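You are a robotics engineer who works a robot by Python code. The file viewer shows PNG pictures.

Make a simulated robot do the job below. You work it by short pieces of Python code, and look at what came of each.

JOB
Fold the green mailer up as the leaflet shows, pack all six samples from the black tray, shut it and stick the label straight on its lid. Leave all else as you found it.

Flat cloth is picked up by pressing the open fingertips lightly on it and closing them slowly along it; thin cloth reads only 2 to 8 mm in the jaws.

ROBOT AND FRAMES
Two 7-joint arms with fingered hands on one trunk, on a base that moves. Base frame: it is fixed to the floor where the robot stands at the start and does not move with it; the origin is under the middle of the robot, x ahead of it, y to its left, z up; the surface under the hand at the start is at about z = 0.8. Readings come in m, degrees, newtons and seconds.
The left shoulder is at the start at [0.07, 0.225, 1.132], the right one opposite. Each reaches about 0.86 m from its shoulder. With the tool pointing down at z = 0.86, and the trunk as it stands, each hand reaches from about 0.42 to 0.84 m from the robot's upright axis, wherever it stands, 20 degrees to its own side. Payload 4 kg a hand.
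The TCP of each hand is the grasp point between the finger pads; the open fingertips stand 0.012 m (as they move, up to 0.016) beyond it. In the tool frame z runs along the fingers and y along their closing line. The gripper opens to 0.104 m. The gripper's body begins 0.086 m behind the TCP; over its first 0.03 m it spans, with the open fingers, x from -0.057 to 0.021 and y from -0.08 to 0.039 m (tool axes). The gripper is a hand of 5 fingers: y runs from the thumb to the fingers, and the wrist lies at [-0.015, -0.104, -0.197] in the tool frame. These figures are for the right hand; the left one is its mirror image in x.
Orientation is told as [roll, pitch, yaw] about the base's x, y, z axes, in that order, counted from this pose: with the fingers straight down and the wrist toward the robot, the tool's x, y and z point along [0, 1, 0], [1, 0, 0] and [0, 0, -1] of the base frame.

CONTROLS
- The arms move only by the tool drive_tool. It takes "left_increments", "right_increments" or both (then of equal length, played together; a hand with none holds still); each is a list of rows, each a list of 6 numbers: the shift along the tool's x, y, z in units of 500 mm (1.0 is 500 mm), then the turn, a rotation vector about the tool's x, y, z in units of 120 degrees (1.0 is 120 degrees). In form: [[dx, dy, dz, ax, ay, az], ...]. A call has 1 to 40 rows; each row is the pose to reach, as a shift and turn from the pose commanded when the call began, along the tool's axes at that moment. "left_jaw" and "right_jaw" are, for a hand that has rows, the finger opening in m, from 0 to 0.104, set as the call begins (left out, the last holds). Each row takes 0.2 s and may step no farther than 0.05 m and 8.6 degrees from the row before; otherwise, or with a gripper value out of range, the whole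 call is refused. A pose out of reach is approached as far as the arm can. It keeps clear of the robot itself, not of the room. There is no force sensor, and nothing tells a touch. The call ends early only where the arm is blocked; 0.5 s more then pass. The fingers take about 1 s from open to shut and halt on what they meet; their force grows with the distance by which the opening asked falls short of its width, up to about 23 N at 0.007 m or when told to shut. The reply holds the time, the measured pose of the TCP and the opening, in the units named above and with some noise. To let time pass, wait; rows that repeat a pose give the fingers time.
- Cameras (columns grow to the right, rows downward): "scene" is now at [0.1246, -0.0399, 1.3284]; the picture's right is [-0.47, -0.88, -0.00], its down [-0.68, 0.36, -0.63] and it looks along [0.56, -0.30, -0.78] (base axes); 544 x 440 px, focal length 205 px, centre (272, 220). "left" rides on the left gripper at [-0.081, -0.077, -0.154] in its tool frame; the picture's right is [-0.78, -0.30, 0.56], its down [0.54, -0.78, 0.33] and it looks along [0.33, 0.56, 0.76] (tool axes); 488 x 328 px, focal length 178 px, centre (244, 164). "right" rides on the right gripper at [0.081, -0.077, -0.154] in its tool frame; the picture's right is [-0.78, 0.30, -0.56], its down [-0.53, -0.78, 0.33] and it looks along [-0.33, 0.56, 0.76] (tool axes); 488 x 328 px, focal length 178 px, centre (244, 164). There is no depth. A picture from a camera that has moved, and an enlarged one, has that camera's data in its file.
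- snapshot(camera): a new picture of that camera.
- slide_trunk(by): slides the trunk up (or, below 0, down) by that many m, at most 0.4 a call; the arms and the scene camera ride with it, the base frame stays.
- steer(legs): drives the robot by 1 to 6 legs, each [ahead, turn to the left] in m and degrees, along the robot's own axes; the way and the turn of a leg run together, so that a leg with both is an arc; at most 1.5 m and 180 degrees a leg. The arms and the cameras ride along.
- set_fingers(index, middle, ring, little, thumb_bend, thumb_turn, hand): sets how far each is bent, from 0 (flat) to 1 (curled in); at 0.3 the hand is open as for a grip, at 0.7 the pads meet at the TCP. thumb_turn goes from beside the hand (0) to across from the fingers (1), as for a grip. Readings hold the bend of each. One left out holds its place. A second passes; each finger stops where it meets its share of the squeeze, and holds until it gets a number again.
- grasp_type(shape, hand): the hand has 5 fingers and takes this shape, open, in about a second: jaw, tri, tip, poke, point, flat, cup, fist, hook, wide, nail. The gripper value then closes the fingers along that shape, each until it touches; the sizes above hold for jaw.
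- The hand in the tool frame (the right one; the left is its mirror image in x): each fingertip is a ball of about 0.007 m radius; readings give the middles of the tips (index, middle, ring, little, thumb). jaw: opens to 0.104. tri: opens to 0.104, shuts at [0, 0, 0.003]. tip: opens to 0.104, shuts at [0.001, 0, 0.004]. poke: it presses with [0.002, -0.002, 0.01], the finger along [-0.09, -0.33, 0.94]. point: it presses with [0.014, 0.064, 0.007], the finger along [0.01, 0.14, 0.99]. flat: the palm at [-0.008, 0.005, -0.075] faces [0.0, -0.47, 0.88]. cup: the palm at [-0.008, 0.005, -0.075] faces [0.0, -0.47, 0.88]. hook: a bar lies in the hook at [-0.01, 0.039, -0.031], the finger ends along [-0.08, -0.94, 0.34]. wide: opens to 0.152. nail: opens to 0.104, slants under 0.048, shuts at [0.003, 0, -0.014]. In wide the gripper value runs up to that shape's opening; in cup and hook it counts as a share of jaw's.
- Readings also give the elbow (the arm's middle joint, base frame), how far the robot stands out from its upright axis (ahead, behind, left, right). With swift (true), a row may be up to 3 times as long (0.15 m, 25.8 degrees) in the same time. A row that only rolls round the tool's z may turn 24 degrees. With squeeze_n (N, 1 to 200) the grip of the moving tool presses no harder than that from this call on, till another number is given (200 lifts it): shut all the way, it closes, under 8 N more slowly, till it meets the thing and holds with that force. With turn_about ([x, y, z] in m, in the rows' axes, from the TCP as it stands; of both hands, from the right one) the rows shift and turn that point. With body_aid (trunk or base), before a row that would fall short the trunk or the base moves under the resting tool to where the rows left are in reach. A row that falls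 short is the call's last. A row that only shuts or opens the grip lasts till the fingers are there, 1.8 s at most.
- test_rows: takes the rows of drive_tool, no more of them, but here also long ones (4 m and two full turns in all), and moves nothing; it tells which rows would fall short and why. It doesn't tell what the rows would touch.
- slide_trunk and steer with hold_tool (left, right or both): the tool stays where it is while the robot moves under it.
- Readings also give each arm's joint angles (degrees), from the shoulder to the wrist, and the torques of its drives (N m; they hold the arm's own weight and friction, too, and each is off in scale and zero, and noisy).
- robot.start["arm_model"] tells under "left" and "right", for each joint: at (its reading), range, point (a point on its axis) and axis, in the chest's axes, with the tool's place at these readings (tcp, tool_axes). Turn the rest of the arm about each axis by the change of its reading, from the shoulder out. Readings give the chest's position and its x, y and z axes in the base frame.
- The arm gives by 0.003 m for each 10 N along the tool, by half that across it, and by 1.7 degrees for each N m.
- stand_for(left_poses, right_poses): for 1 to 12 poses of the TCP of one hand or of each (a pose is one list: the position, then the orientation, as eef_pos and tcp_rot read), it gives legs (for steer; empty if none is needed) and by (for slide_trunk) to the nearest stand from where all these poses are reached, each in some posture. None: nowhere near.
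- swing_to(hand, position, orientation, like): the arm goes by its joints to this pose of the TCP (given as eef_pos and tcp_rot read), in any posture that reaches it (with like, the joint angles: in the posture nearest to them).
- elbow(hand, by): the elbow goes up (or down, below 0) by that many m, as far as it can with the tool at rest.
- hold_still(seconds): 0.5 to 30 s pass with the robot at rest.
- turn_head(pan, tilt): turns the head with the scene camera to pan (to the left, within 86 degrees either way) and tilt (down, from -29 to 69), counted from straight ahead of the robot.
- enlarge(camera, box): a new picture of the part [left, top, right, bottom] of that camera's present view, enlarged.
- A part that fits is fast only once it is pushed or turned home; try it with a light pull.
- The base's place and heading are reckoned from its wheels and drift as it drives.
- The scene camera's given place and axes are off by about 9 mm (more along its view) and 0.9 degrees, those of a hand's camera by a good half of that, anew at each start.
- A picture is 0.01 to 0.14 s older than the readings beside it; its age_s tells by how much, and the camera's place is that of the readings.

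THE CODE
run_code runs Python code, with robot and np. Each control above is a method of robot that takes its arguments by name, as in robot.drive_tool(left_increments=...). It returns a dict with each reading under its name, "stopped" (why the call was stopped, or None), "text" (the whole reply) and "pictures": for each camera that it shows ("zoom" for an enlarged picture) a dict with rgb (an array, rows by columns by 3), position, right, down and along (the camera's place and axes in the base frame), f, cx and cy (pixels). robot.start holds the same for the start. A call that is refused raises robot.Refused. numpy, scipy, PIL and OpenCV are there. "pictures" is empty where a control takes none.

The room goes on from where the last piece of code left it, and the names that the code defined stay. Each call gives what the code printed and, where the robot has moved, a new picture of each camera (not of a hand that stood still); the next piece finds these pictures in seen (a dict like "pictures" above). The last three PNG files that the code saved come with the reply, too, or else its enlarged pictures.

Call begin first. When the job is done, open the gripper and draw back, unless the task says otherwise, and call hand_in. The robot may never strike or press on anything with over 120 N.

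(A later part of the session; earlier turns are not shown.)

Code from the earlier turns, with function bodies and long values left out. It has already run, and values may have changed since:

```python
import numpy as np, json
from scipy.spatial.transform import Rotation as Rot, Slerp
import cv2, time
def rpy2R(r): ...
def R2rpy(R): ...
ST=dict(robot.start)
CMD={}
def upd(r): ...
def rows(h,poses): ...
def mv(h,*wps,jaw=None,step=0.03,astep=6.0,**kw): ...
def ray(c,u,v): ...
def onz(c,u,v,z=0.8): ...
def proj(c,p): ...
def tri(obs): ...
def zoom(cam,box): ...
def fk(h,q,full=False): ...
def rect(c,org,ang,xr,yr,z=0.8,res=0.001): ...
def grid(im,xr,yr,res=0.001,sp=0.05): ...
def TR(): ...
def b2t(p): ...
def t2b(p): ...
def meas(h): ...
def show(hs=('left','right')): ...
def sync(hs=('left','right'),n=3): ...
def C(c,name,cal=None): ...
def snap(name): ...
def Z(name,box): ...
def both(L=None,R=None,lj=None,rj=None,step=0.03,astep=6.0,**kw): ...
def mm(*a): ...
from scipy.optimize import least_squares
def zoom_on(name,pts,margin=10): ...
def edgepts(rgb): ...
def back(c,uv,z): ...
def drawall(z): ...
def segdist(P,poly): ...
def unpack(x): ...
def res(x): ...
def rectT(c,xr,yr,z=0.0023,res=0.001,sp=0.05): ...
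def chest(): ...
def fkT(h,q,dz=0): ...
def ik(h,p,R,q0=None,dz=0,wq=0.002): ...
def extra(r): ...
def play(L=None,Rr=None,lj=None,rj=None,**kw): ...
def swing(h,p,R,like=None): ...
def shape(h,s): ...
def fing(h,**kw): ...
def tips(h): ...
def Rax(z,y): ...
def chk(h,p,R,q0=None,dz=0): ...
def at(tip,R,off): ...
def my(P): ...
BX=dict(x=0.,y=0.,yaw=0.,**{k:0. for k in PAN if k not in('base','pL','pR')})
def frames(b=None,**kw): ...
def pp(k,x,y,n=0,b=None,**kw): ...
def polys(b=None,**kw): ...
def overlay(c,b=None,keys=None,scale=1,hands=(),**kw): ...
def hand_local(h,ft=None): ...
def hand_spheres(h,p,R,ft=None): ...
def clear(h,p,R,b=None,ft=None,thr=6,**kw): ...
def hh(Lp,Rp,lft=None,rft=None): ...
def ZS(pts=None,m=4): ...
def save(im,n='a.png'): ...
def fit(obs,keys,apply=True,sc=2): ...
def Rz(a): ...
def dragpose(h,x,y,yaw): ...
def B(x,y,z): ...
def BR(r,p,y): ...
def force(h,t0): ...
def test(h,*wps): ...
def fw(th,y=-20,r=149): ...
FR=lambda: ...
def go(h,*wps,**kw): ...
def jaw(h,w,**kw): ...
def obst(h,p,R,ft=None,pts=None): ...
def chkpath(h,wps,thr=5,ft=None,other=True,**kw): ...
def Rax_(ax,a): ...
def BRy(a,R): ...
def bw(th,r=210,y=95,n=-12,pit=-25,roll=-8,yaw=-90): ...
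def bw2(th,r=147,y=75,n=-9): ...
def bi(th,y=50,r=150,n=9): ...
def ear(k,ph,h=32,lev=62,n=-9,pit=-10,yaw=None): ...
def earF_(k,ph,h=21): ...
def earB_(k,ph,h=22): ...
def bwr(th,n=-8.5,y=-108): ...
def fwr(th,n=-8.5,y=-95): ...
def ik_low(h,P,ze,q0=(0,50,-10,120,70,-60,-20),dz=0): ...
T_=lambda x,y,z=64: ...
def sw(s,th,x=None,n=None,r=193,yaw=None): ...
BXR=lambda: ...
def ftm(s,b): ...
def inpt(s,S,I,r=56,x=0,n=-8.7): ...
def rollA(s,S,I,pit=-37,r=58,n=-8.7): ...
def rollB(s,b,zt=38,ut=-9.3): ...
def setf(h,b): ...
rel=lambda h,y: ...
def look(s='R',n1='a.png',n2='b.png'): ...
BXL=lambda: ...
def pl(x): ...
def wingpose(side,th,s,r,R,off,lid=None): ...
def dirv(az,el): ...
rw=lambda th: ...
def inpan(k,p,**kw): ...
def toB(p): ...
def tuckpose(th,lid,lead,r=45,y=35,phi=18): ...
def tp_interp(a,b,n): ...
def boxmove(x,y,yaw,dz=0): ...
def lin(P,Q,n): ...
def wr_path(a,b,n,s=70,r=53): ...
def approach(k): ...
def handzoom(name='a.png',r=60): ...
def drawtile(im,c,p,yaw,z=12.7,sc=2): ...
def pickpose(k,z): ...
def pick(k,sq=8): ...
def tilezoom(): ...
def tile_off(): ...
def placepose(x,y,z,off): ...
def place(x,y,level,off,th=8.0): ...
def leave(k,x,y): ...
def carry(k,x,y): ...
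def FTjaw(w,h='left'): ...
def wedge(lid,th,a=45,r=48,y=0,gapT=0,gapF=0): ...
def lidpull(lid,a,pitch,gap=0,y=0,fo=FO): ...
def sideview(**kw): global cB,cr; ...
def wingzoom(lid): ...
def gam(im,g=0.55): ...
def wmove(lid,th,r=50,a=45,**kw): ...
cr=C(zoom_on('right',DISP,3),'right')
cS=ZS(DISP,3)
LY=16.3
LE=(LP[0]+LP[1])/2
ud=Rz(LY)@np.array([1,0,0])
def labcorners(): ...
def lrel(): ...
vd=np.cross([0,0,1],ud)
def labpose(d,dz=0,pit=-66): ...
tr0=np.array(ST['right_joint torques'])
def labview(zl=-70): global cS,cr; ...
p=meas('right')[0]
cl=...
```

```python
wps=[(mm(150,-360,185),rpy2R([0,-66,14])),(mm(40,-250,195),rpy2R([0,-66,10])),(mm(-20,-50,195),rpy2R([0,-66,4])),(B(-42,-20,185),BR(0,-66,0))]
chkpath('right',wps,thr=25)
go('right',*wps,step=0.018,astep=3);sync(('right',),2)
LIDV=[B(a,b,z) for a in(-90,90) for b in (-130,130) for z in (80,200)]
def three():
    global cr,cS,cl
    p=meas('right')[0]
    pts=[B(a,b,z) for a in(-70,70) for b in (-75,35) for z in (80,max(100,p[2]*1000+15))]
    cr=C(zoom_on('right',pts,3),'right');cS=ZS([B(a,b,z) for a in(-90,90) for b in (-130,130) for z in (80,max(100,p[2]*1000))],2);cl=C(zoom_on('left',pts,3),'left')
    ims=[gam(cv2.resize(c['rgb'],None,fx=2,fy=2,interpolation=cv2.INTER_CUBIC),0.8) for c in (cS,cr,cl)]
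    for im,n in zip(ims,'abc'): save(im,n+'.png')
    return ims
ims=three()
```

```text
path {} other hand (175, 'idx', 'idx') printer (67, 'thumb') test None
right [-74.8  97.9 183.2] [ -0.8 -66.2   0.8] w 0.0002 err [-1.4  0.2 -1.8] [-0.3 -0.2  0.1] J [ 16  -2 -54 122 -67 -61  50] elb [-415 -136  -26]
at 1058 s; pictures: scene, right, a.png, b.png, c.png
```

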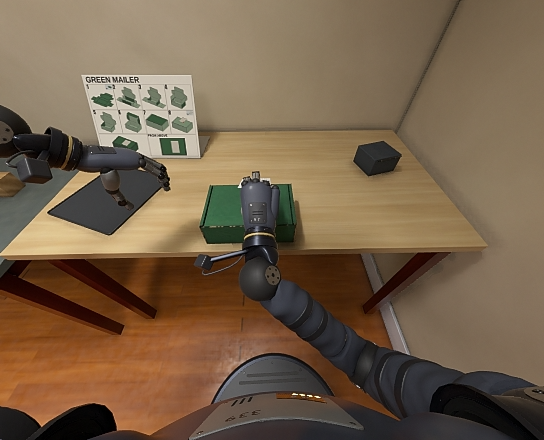

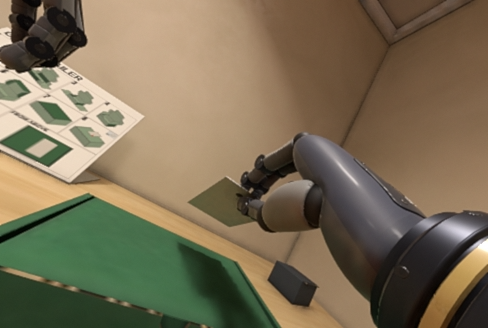

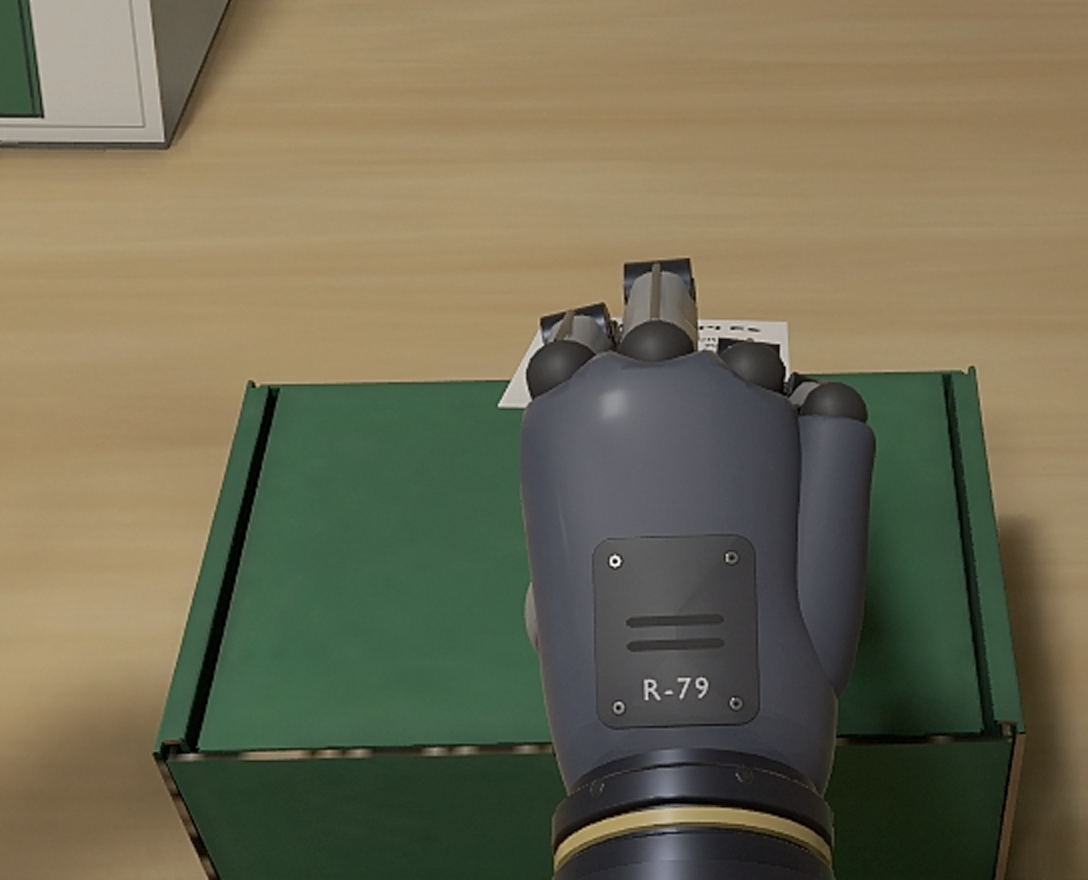

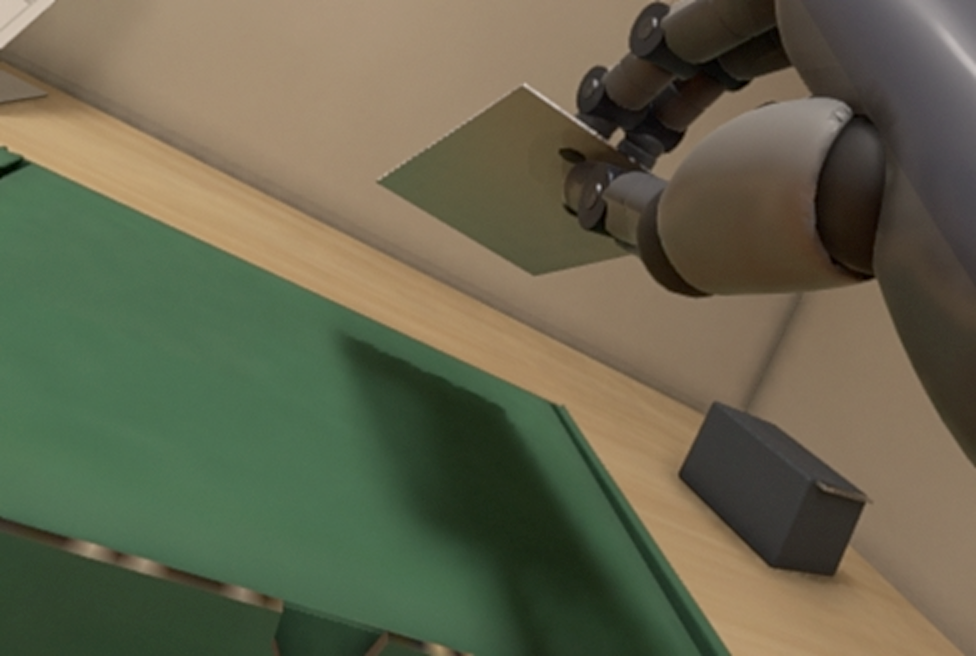

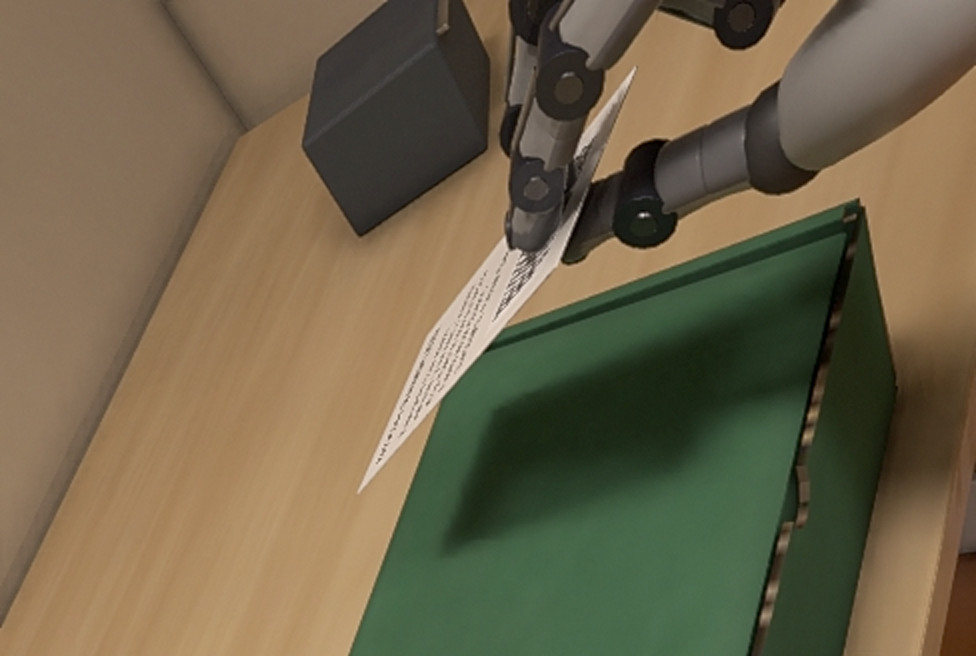

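```python
fit([(cS,'SL',82.5,208,250,382),(cS,'SL',-82.5,208,154,754),(cS,'SR',82.5,-208,974,368),(cS,'SR',-82.5,-208,1025,731),(cl,'SR',-82.5,-208,859,201)],['x','y','yaw'])
for nm,uv in dict(bl=(277,387),br=(943,374),fl=(199,749),fr=(982,732)).items(): print(nm,toB(onz(cS,uv[0]/2,uv[1]/2,0.083)))
LCn={'nl':(-56.3,37.5),'nr':(-56.3,-37.5),'fl':(56.3,37.5),'fr':(56.3,-37.5)}
def fitlabel(obs,x0=None):
    def f(x):
        R=Rot.from_euler('xyz',x[3:],degrees=True).as_matrix();o=[]
        for c,k,u,v in obs: o+=list(proj(c,x[:3]/1000+R@mm(*LCn[k],0))*2-[u,v])
        return o
    s=least_squares(f,np.r_[B(0,-20,150)*1000,0,25,0] if x0 is None else x0);x=s.x
    print('centre',toB(x[:3]/1000),'rpy',x[3:].round(1),'boxyaw',BX['yaw'],'res',np.round(s.fun).tolist());return x
obs=[(cS,'nl',498,406),(cS,'fr',788,322),(cr,'nl',525,84),(cr,'fl',378,182),(cr,'fr',534,275),(cl,'fl',358,493),(cl,'nl',556,268),(cl,'nr',636,66),(cl,'fr',431,333)]
xl=fitlabel(obs)
pH,RH_=meas('right');RLb=Rot.from_euler('xyz',xl[3:],degrees=True).as_matrix()
LT=(RH_.T@(xl[:3]/1000-pH),RH_.T@RLb);print('in tool',(LT[0]*1000).round(1),LT[1].round(3))
print({k:toB(xl[:3]/1000+RLb@mm(*v,0)).tolist() for k,v in LCn.items()})
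print('tips in label',[((t-xl[:3]/1000)@RLb*1000).round(1).tolist() for t in tips('right')[[0,1,4]]])
```

```text
{'x': -30.1, 'y': 117.2, 'yaw': 0.1} res [4.0, 2.0, 7.0, 1.0, -5.0, 0.0, -7.0, 2.0, -0.0, 0.0]
bl [ 80.6 117.   83. ]
br [  80.  -115.7   83. ]
fl [-80.6 114.6  83. ]
fr [ -81.4 -114.4   83. ]
centre [ -5.7 -21.8 162.6] rpy [ 2.2 26.6 -0.7] boxyaw 0.1 res [-2.0, -1.0, -3.0, -0.0, -2.0, 3.0, -1.0, 1.0, 1.0, 2.0, 0.0, -3.0, -1.0, -2.0, 1.0, -0.0, -3.0, 0.0]
in tool [-1.9 -2.9 44.2] [[-0.009  0.999 -0.05 ]
 [-0.049  0.049  0.998]
 [ 0.999  0.012  0.048]]
{'nl': [-54.9, 16.3, 189.1], 'nr': [-57.2, -58.6, 186.5], 'fl': [45.8, 15.0, 138.8], 'fr': [43.5, -59.9, 136.1]}
tips in label [[-41.1, 9.8, 6.9], [-39.9, -7.0, 6.5], [-41.7, 1.2, -4.5]]
at 1058 s; pictures: none, as the robot has not moved
```

```python
ZL=83.0;YL=-19.7;XF=56.0
def labelT(tilt,h=0,dx=0,dy=0,dyaw=0):
    R=Rz(BX['yaw']+dyaw)@Rot.from_euler('y',tilt,degrees=True).as_matrix();return B(XF+dx,YL+dy,ZL+h)-R@mm(56.3,0,0),R
def handfor(Lp): 
    R=Lp[1]@LT[1].T;return Lp[0]-R@LT[0],R
P=handfor(labelT(25,8));print(toB(P[0]),R2rpy(P[1]).round(1),clear('right',*P,thr=25))
go('right',P,step=0.008,astep=2);sync(('right',),2);go('right',P)
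shape('left','point');fing('left',index=0.03,middle=0.98,ring=0.98,little=0.98,thumb_bend=.99,thumb_turn=.86);LI=np.array(ST['left_fingertips'][0]);sync(('left',),1)
RP=BR(0,4,-80)
wl=[at(B(30,110,160),RP,LI),at(B(47,30,130),RP,LI)]
chkpath('left',wl+[at(B(47,-20,100),RP,LI)],thr=20)
go('left',*wl);sync(n=2)
ims=three()
def drawlab(im,c,Lp,col=(255,0,0)):
    P=[Lp[0]+Lp[1]@mm(*LCn[k],0) for k in('nl','fl','fr','nr')]
    cv2.polylines(im,[np.round(np.array([proj(c,q) for q in P])*32-8).astype(np.int32)],True,col,1,cv2.LINE_AA,4)
for im,c,n in zip(ims,(cS,cr,cl),'abc'): drawlab(im,c,labelT(25,8));drawlab(im,c,labelT(0,0),(255,255,0));save(im,n+'.png')
```

```text
[-34.8 -18.2 134.1] [ -6.2 -67.6   7.6] {}
right [-65.6  99.5 135.7] [ -5.8 -67.7   7.1] w 0.0002 err [-0.6  0.5  1.6] [ 0.2 -0.1 -0. ] J [ 14   3 -55 116 -73 -57  60] elb [-418 -165  -26]
right [-64.6  98.2 133.4] [ -5.7 -67.7   7. ] w 0.0002 err [ 0.3 -0.8 -0.7] [ 0.2 -0.1 -0. ] J [ 14   3 -55 116 -73 -57  61] elb [-419 -167  -28]
path {'idx-lid': 11, 'mid-lid': 20} other hand (59, 'idx', 'idx') printer (999,) test None
left [ 11.4 241.9 119. ] [  0.4   4.1 -79.7] w 0.0444 err [0.2 0.5 2. ] [ 0.2 -0.4  0.2] J [ 105   40 -109   76  130  -62  -54] elb [-260  485  352]
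at 1068 s; pictures: scene, right, left, a.png, b.png, c.png
```

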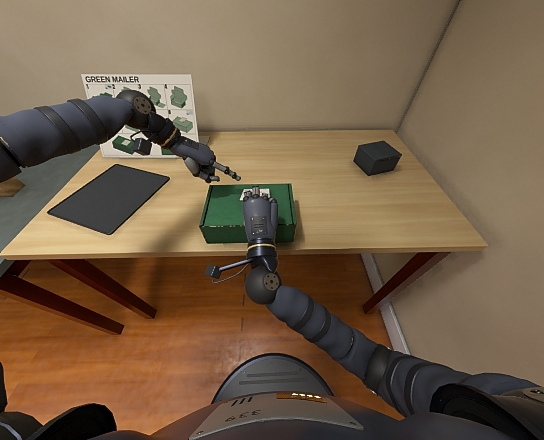

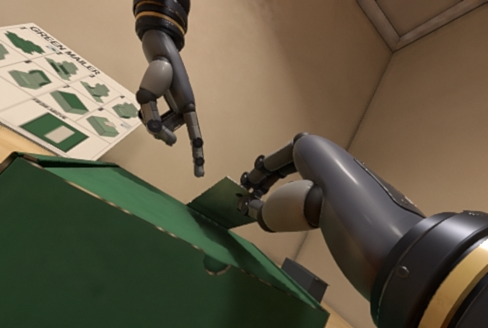

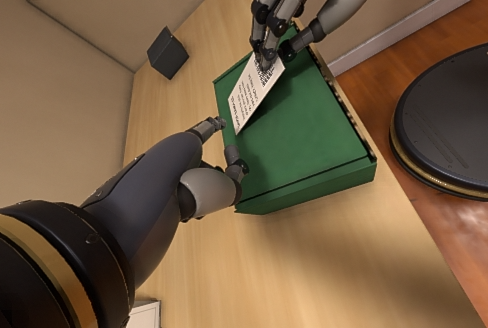

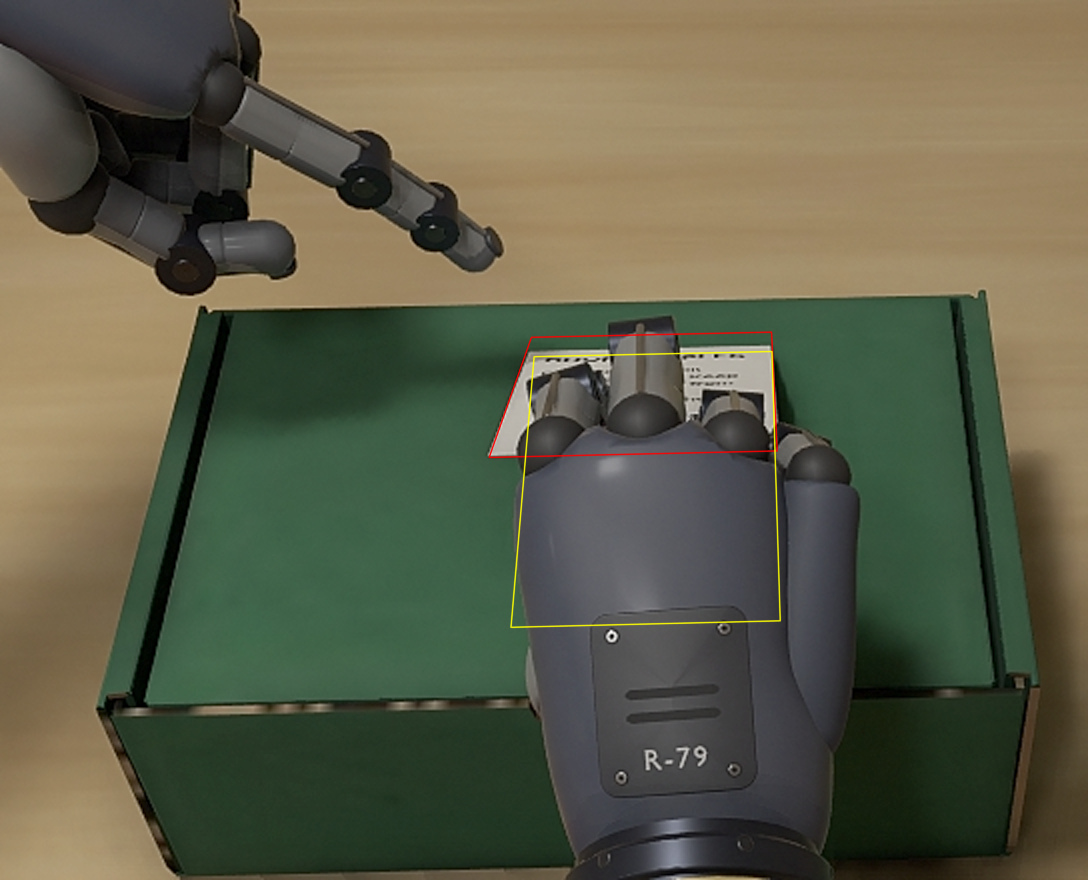

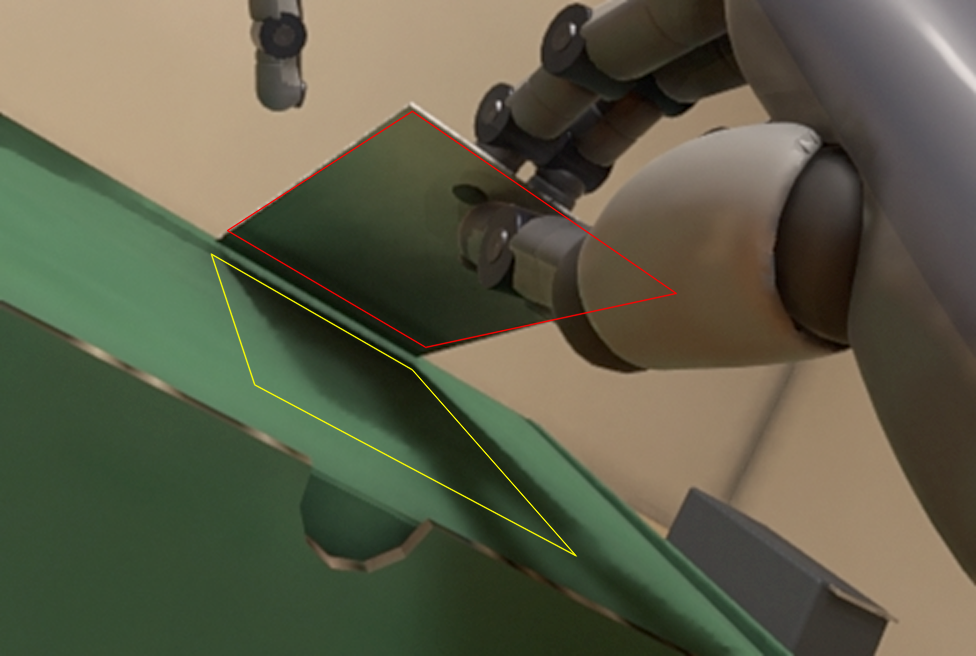

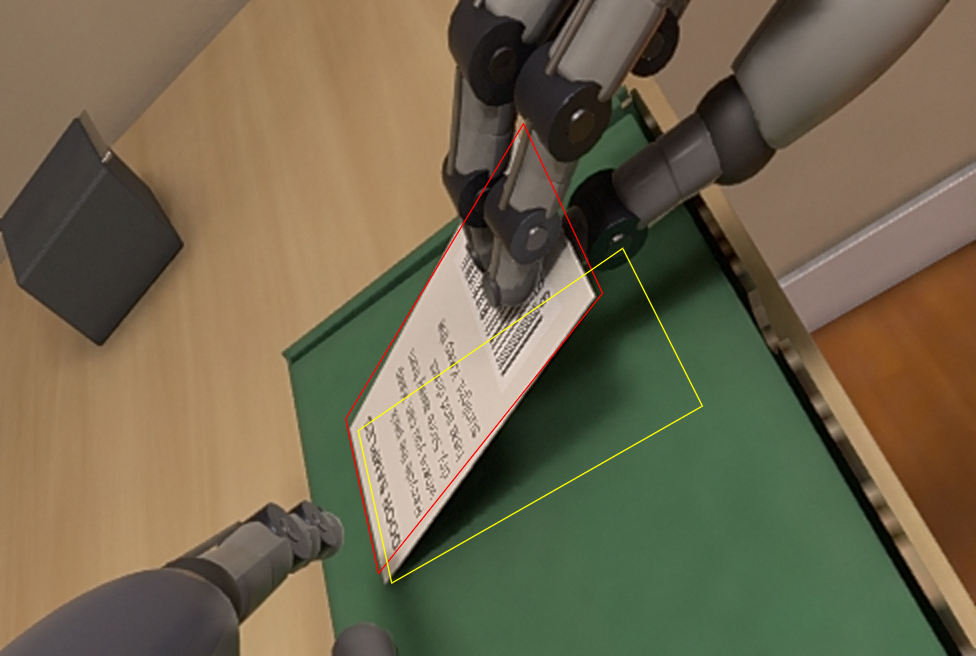

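```python
obs=[(cS,'fl',528,351),(cS,'fr',771,346),(cS,'nl',487,457),(cr,'nl',411,103),(cr,'fl',218,238),(cr,'fr',421,356),(cl,'fl',387,584),(cl,'fr',350,432),(cl,'nl',596,294)]
xl=fitlabel(obs);RLb=Rot.from_euler('xyz',xl[3:],degrees=True).as_matrix();cL_=xl[:3]/1000
print({k:toB(cL_+RLb@mm(*v,0)).tolist() for k,v in LCn.items()})
pH,RH_=CMD['right'];pin=mm(-41,1,0)   # pinch point on label
pinT=RH_.T@(cL_+RLb@pin-pH);print('pinch in tool',(pinT*1000).round(1))
RH2=Rz(BX['yaw']-xl[5])@RH_
def arc(tilt,h=0):
    Lp=labelT(tilt,h);return Lp[0]+Lp[1]@pin-RH2@pinT,RH2
t0_=xl[4]
for t in (t0_,22,17): print(t,toB(arc(t)[0]),clear('right',*arc(t),thr=15))
go('right',arc(t0_,2),arc(t0_,0),arc(25),arc(22),step=0.002)
ims=three()
for im,c,n in zip(ims,(cS,cr,cl),'abc'): drawlab(im,c,labelT(22,0));drawlab(im,c,labelT(0,0),(255,255,0));save(im,n+'.png')
```

```text
centre [  5.2 -18.7 113.3] rpy [ 0.1 27.6  0.6] boxyaw 0.1 res [0.0, -2.0, -4.0, -3.0, -0.0, -5.0, -0.0, 3.0, -1.0, 2.0, -4.0, 1.0, 1.0, -4.0, 4.0, -6.0, 2.0, 1.0]
{'nl': [-45.0, 18.4, 139.5], 'nr': [-44.4, -56.6, 139.3], 'fl': [54.9, 19.2, 87.4], 'fr': [55.4, -55.8, 87.2]}
pinch in tool [0.6 0.5 3.2]
27.55433888452545 [-33.4 -19.3 128.8] {}
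22 [-37.4 -19.3 120.2] {}
17 [-40.2 -19.3 112.2] {}
right [-66.2  98.  122.1] [ -5.6 -67.7   6.7] w 0.0002 err [1.3 0.2 1.9] [0.  0.  0.3] J [ 13   4 -55 115 -75 -57  63] elb [-427 -171  -33]
at 1070 s; pictures: scene, right, a.png, b.png, c.png
```

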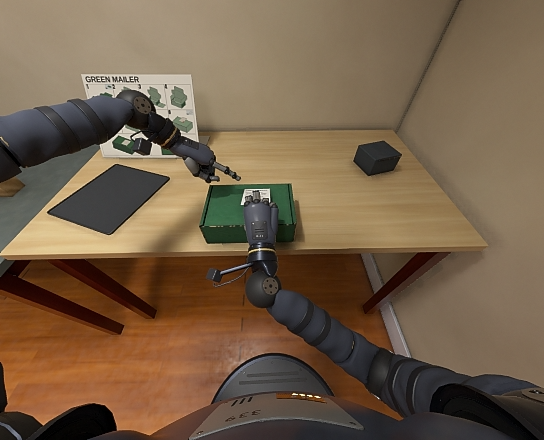

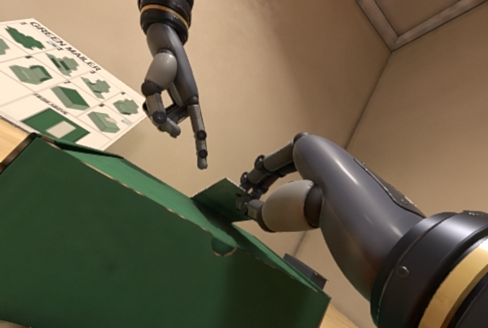

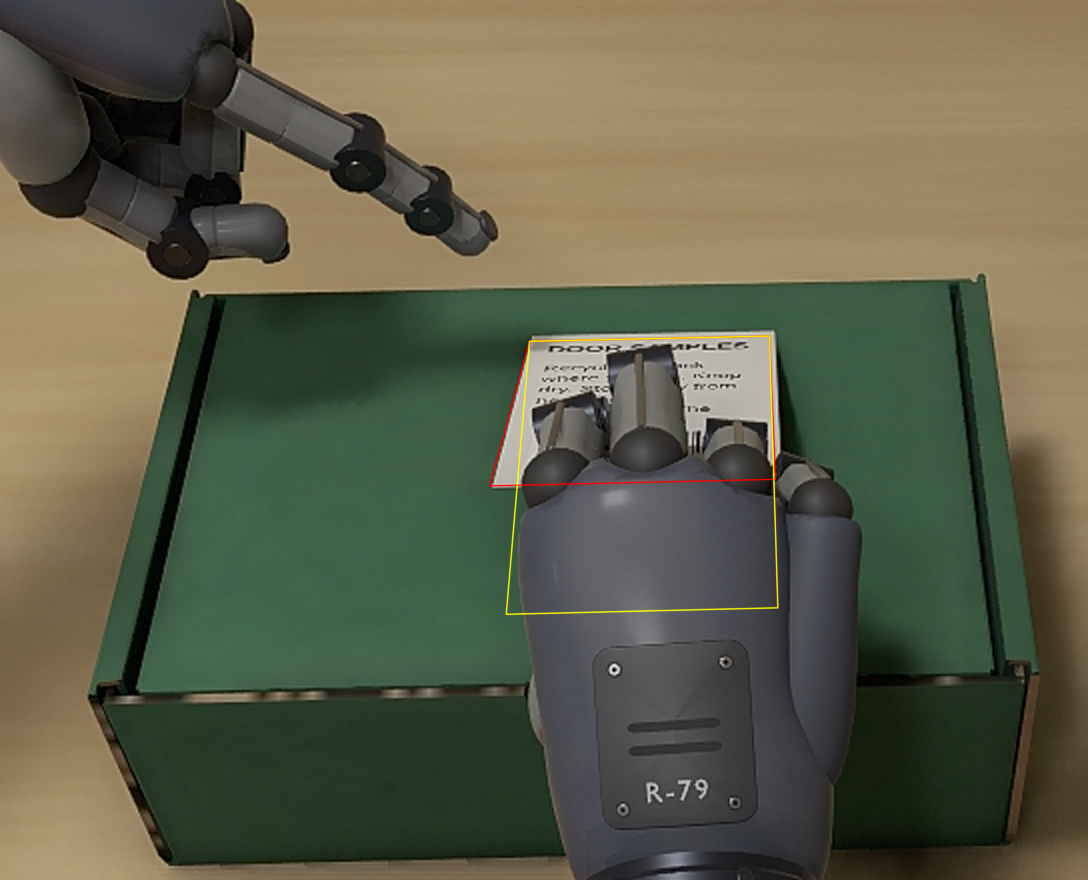

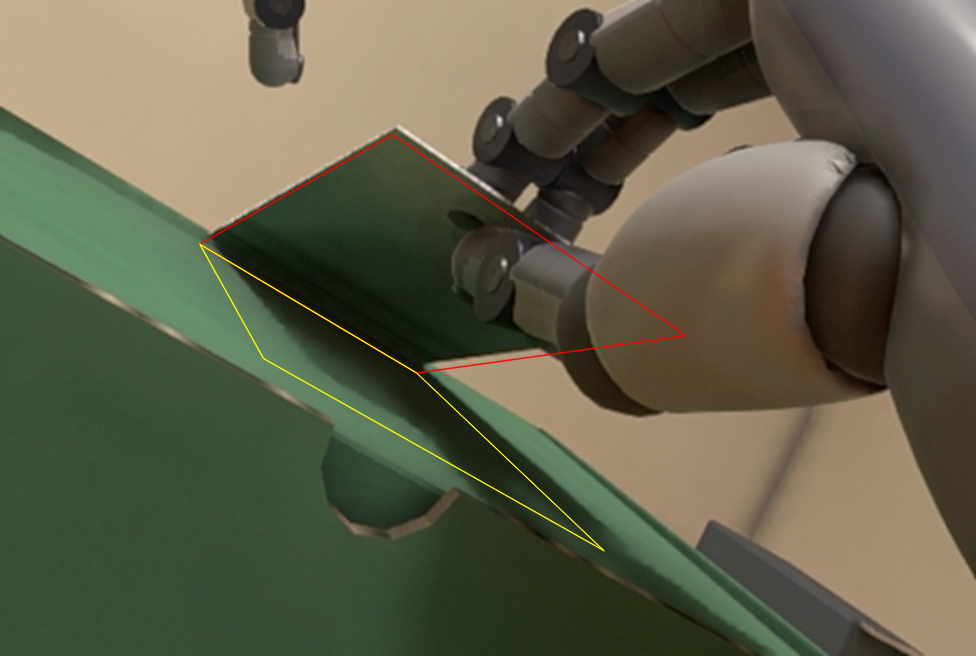

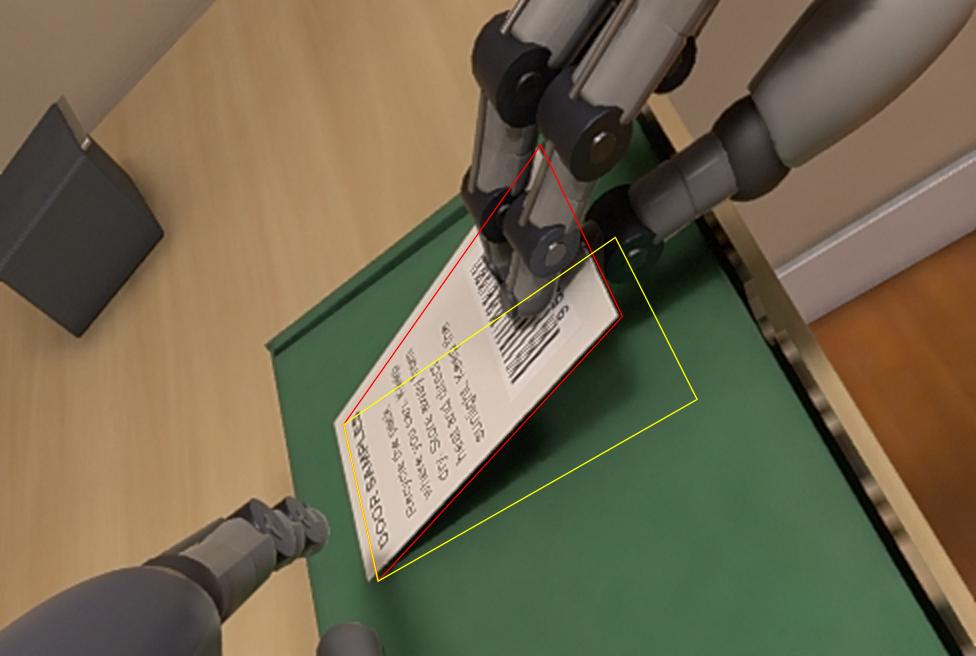

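```python
XF=55.0
for t in (17,15,13): print(t,clear('right',*arc(t),thr=15))
go('right',arc(19),arc(16),arc(14),step=0.002)
tl0=np.array(ST['left_joint torques'])
wl=[at(B(46,YL,118),RP,LI),at(B(46,YL,100),RP,LI)];chkpath('left',wl,thr=12)
go('left',*wl,step=0.012);sync(('left',),2);tl0=np.array(ST['left_joint torques'])
for z in (95,92,89):
    go('left',at(B(46,YL,z),RP,LI),step=0.003);print(z,force('left',tl0).round(1),toB(tips('left')[0]))
ims=three()
for im,c,n in zip(ims,(cS,cr,cl),'abc'): drawlab(im,c,labelT(14,0));drawlab(im,c,labelT(0,0),(255,255,0));save(im,n+'.png')
```

```text
17 {}
15 {'thumb-F': 12, 'thumb-lid': 12, 'thumb-T': 13}
13 {'thumb-F': 9, 'thumb-lid': 9, 'thumb-T': 9}
right [-70.2  97.1 108.4] [ -5.9 -67.7   6.5] w 0.0002 err [ 2.4 -0.7  1.1] [-0.1 -0.  -0.2] J [ 12   5 -56 114 -78 -57  66] elb [-434 -176  -29]
path {'idx-lid': 11} other hand (65, 'idx', 'idx') printer (999,) test None
left [  8.1 191.1  86.2] [ -0.3   4.1 -80.3] w 0.0444 err [-2.1 -0.6 -0.8] [ 0.   0.3 -0.4] J [ 102   35 -110   78  128  -57  -50] elb [-241  459  341]
left [ 10.6 189.8  81.7] [  0.2   4.1 -79.6] w 0.0444 err [ 0.4 -1.9 -0.3] [ 0.1 -0.2  0.3] J [ 101   35 -110   77  127  -56  -50] elb [-240  461  339]
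95 [-1.3  1.1  0.4] [ 46.6 -22.9  96.1]
left [ 12.2 191.7  80. ] [  0.2   4.1 -79.6] w 0.0444 err [ 1.9 -0.   1. ] [ 0.1 -0.2  0.3] J [ 101   35 -110   77  127  -55  -50] elb [-241  460  338]
92 [-0.1 -0.5  0.6] [ 48.5 -21.2  94.6]
left [ 11.9 189.9  76.5] [  0.2   3.5 -79.7] w 0.0447 err [ 1.7 -1.8  0.5] [-0.5 -0.3  0.2] J [ 101   34 -111   77  128  -54  -51] elb [-239  461  339]
89 [-0.9 -0.3  3.5] [ 48.1 -22.9  92.1]
at 1077 s; pictures: scene, right, left, a.png, b.png, c.png
```

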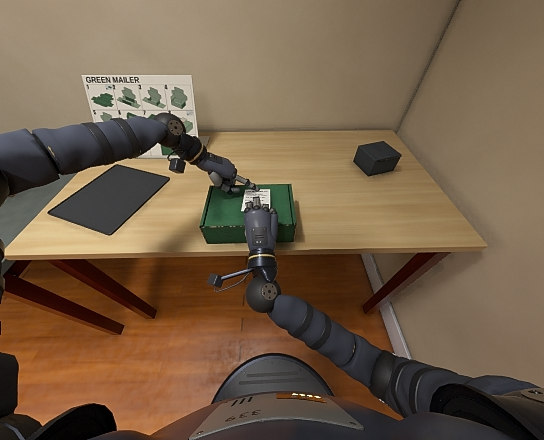

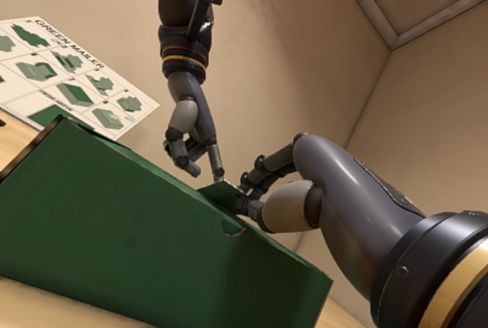

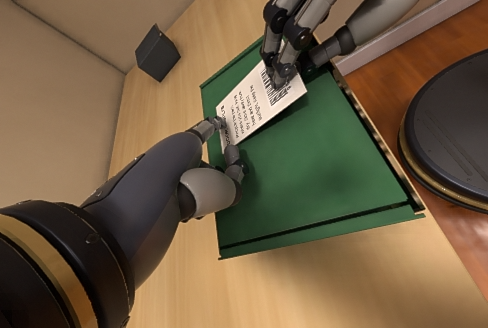

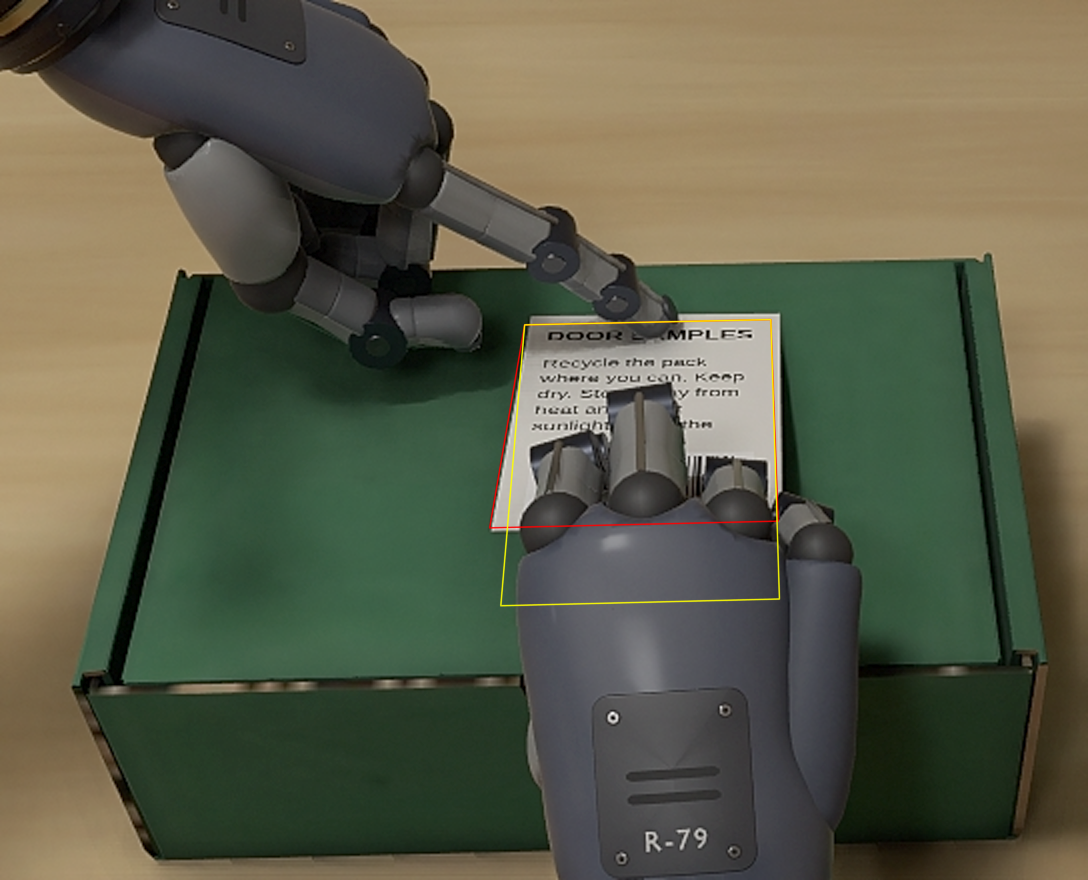

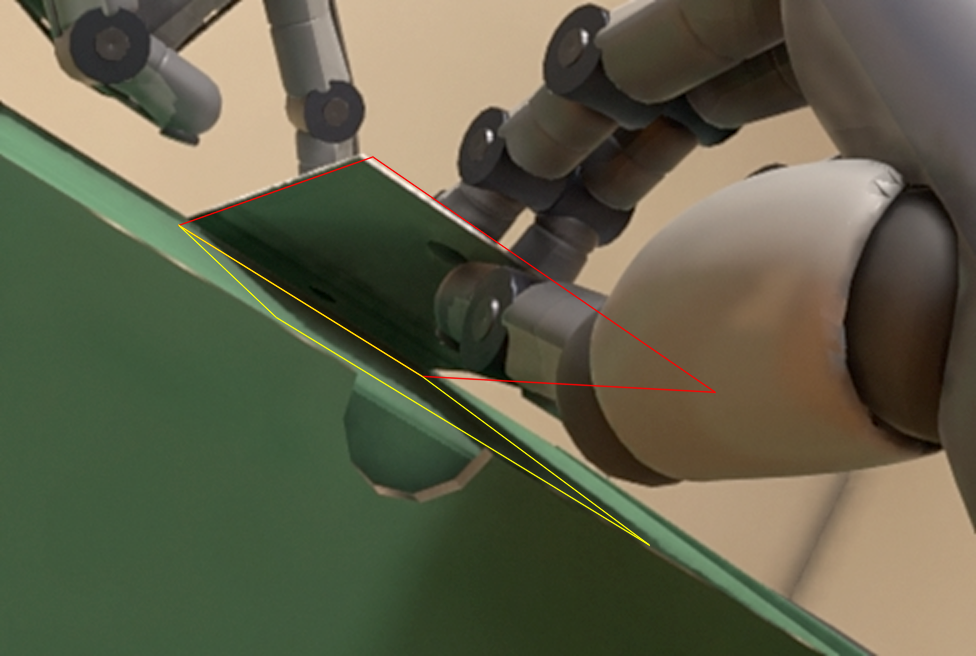

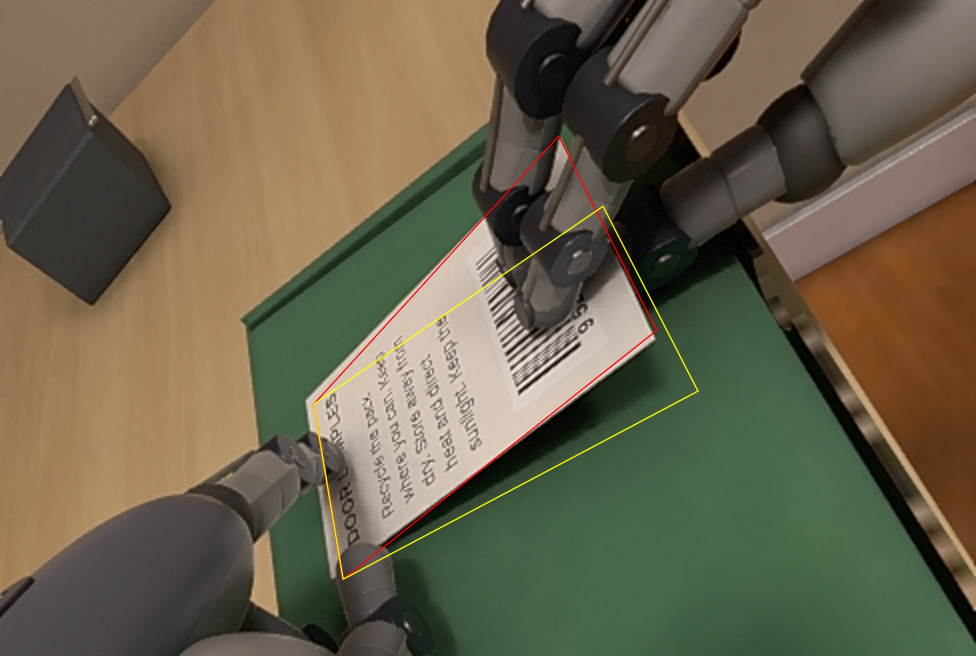

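```python
obs=[(cS,'fl',531,317),(cS,'fr',780,314),(cS,'nl',491,531),(cr,'nl',363,155),(cr,'fl',187,218),(cr,'fr',431,371),(cl,'fl',334,576),(cl,'fr',307,401),(cl,'nl',656,339)]
xl=fitlabel(obs)
for k,uv in dict(fl=(531,317),fr=(780,314),bl=(212,276),br=(955,261),Fl=(123,680),Fr=(999,663)).items(): print(k,toB(onz(cS,uv[0]/2,uv[1]/2,0.083)))
dy=float(np.clip(BX['yaw']-xl[5],-2,2));piv=tips('left')[0];print('turn',dy)
p,R=CMD['right'];go('right',(piv+Rz(dy)@(p-piv),Rz(dy)@R),step=0.002)
ims=three()
def lab_at(tilt,fx,fy,yaw):
    R=Rz(BX['yaw']+yaw)@Rot.from_euler('y',tilt,degrees=True).as_matrix();return B(fx,fy,ZL)-R@mm(56.3,0,0),R
for im,c,n in zip(ims,(cS,cr,cl),'abc'): drawlab(im,c,lab_at(14,58,-22,0));save(im,n+'.png')
```

```text
centre [  0.9 -20.   97.3] rpy [-0.1 12.4 -1.1] boxyaw 0.1 res [-2.0, -1.0, -5.0, -0.0, -4.0, -3.0, 1.0, 3.0, 1.0, 2.0, -0.0, 0.0, 0.0, -1.0, 2.0, -3.0, -1.0, -1.0]
fl [58.5 16.1 83. ]
fr [ 57.4 -60.1  83. ]
bl [ 80.9 116.6  83. ]
br [  80.5 -115.5   83. ]
Fl [-80.1 114.8  83. ]
Fr [ -81.6 -114.3   83. ]
turn 1.1995279999995745
right [-71.3  94.4 107.7] [ -5.9 -67.8   8.1] w 0.0002 err [ 1.4 -1.5  0.4] [-0.1 -0.1  0.2] J [ 12   6 -56 115 -76 -56  66] elb [-429 -186  -27]
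at 1078 s; pictures: scene, a.png, b.png, c.png
```

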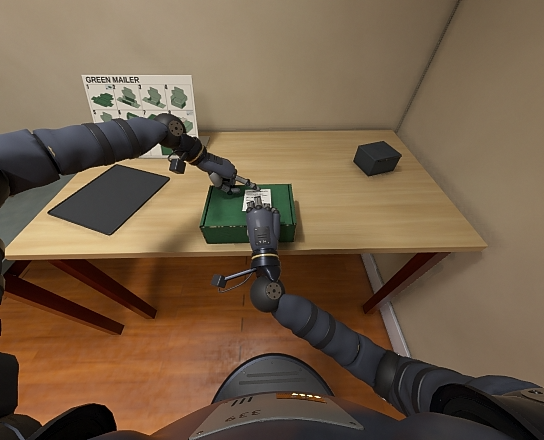

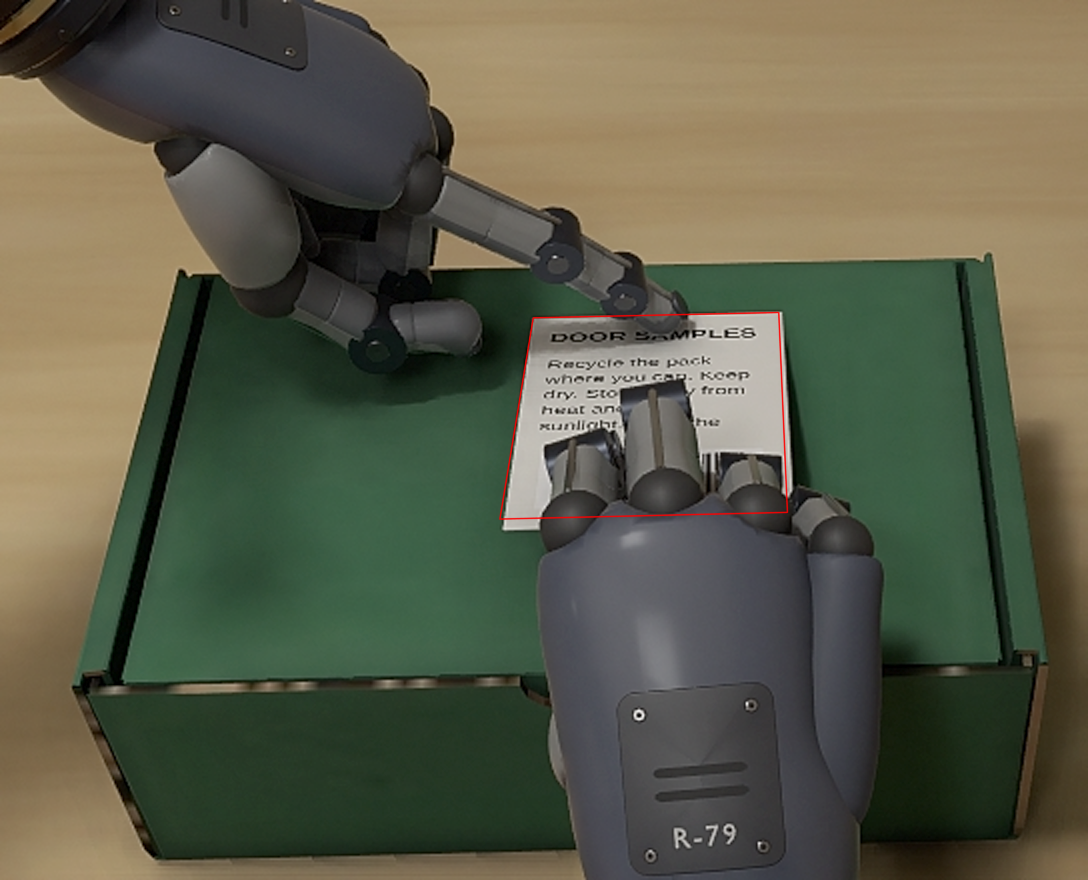

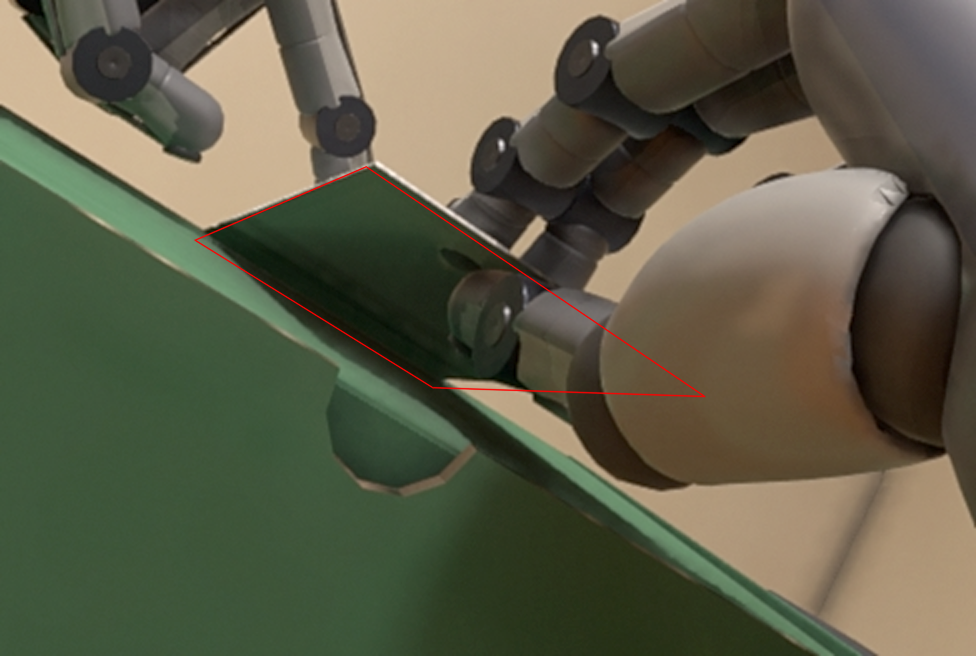

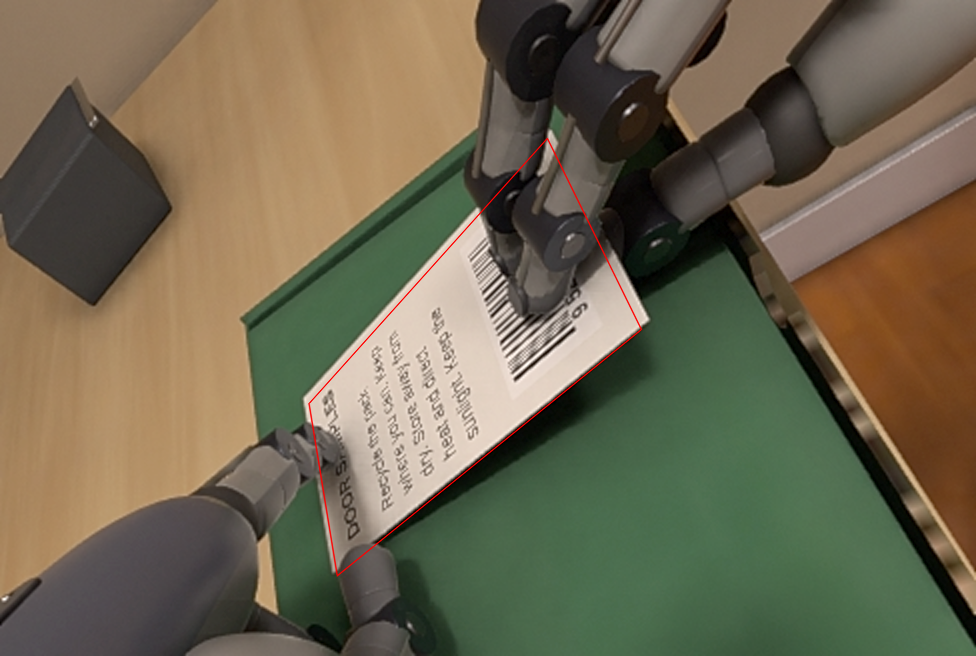

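```python
go('left',at(B(46,YL,86.5),RP,LI),step=0.003);print(force('left',tl0).round(1),toB(tips('left')[0]))
jaw('right',0.010,squeeze_n=200);upd(robot.hold_still(seconds=0.5))
print([toB(t).tolist() for t in tips('right')[[0,1,4]]],clear('right',*meas('right'),thr=12))
ims=three();save(ims[0],'d.png');save(ims[2],'e.png')
p,R=CMD['right']
go('right',(p+mm(-8,0,0),R),(p+mm(-18,0,0),R),(p+mm(-35,0,1),R),step=0.003)
print(force('left',tl0).round(1),toB(tips('left')[0]))
ims=three()
for im,c,n in zip(ims,(cS,cr,cl),'abc'): drawlab(im,c,lab_at(0,58,-22,0));save(im,n+'.png')
```

```text
left [ 11.7 189.1  76.3] [  0.2   3.3 -79.6] w 0.0452 err [ 1.4 -2.6  2.8] [-0.7 -0.3  0.3] J [ 101   35 -111   77  128  -54  -52] elb [-237  462  340]
[-0.3  0.2  5.8] [ 48.  -23.6  92.8]
right w 0.0103 [0.67, 0.66, 0.97, 0.98, 0.66, 1.0]
[[-34.4, -12.6, 117.3], [-33.2, -29.6, 118.1], [-44.6, -23.9, 94.6]] {'thumb-F': 7, 'thumb-lid': 4, 'thumb-T': 6}
right [-106.4   95.7  107.6] [ -5.9 -67.7   8.3] w 0.0101 err [ 1.3 -0.2 -0.7] [-0.1 -0.   0.4] J [  8   7 -59 119 -80 -58  65] elb [-456 -184  -35]
[-1.3  2.3  2.7] [ 47.6 -22.3  89. ]
at 1084 s; pictures: scene, right, a.png, b.png, c.png
```

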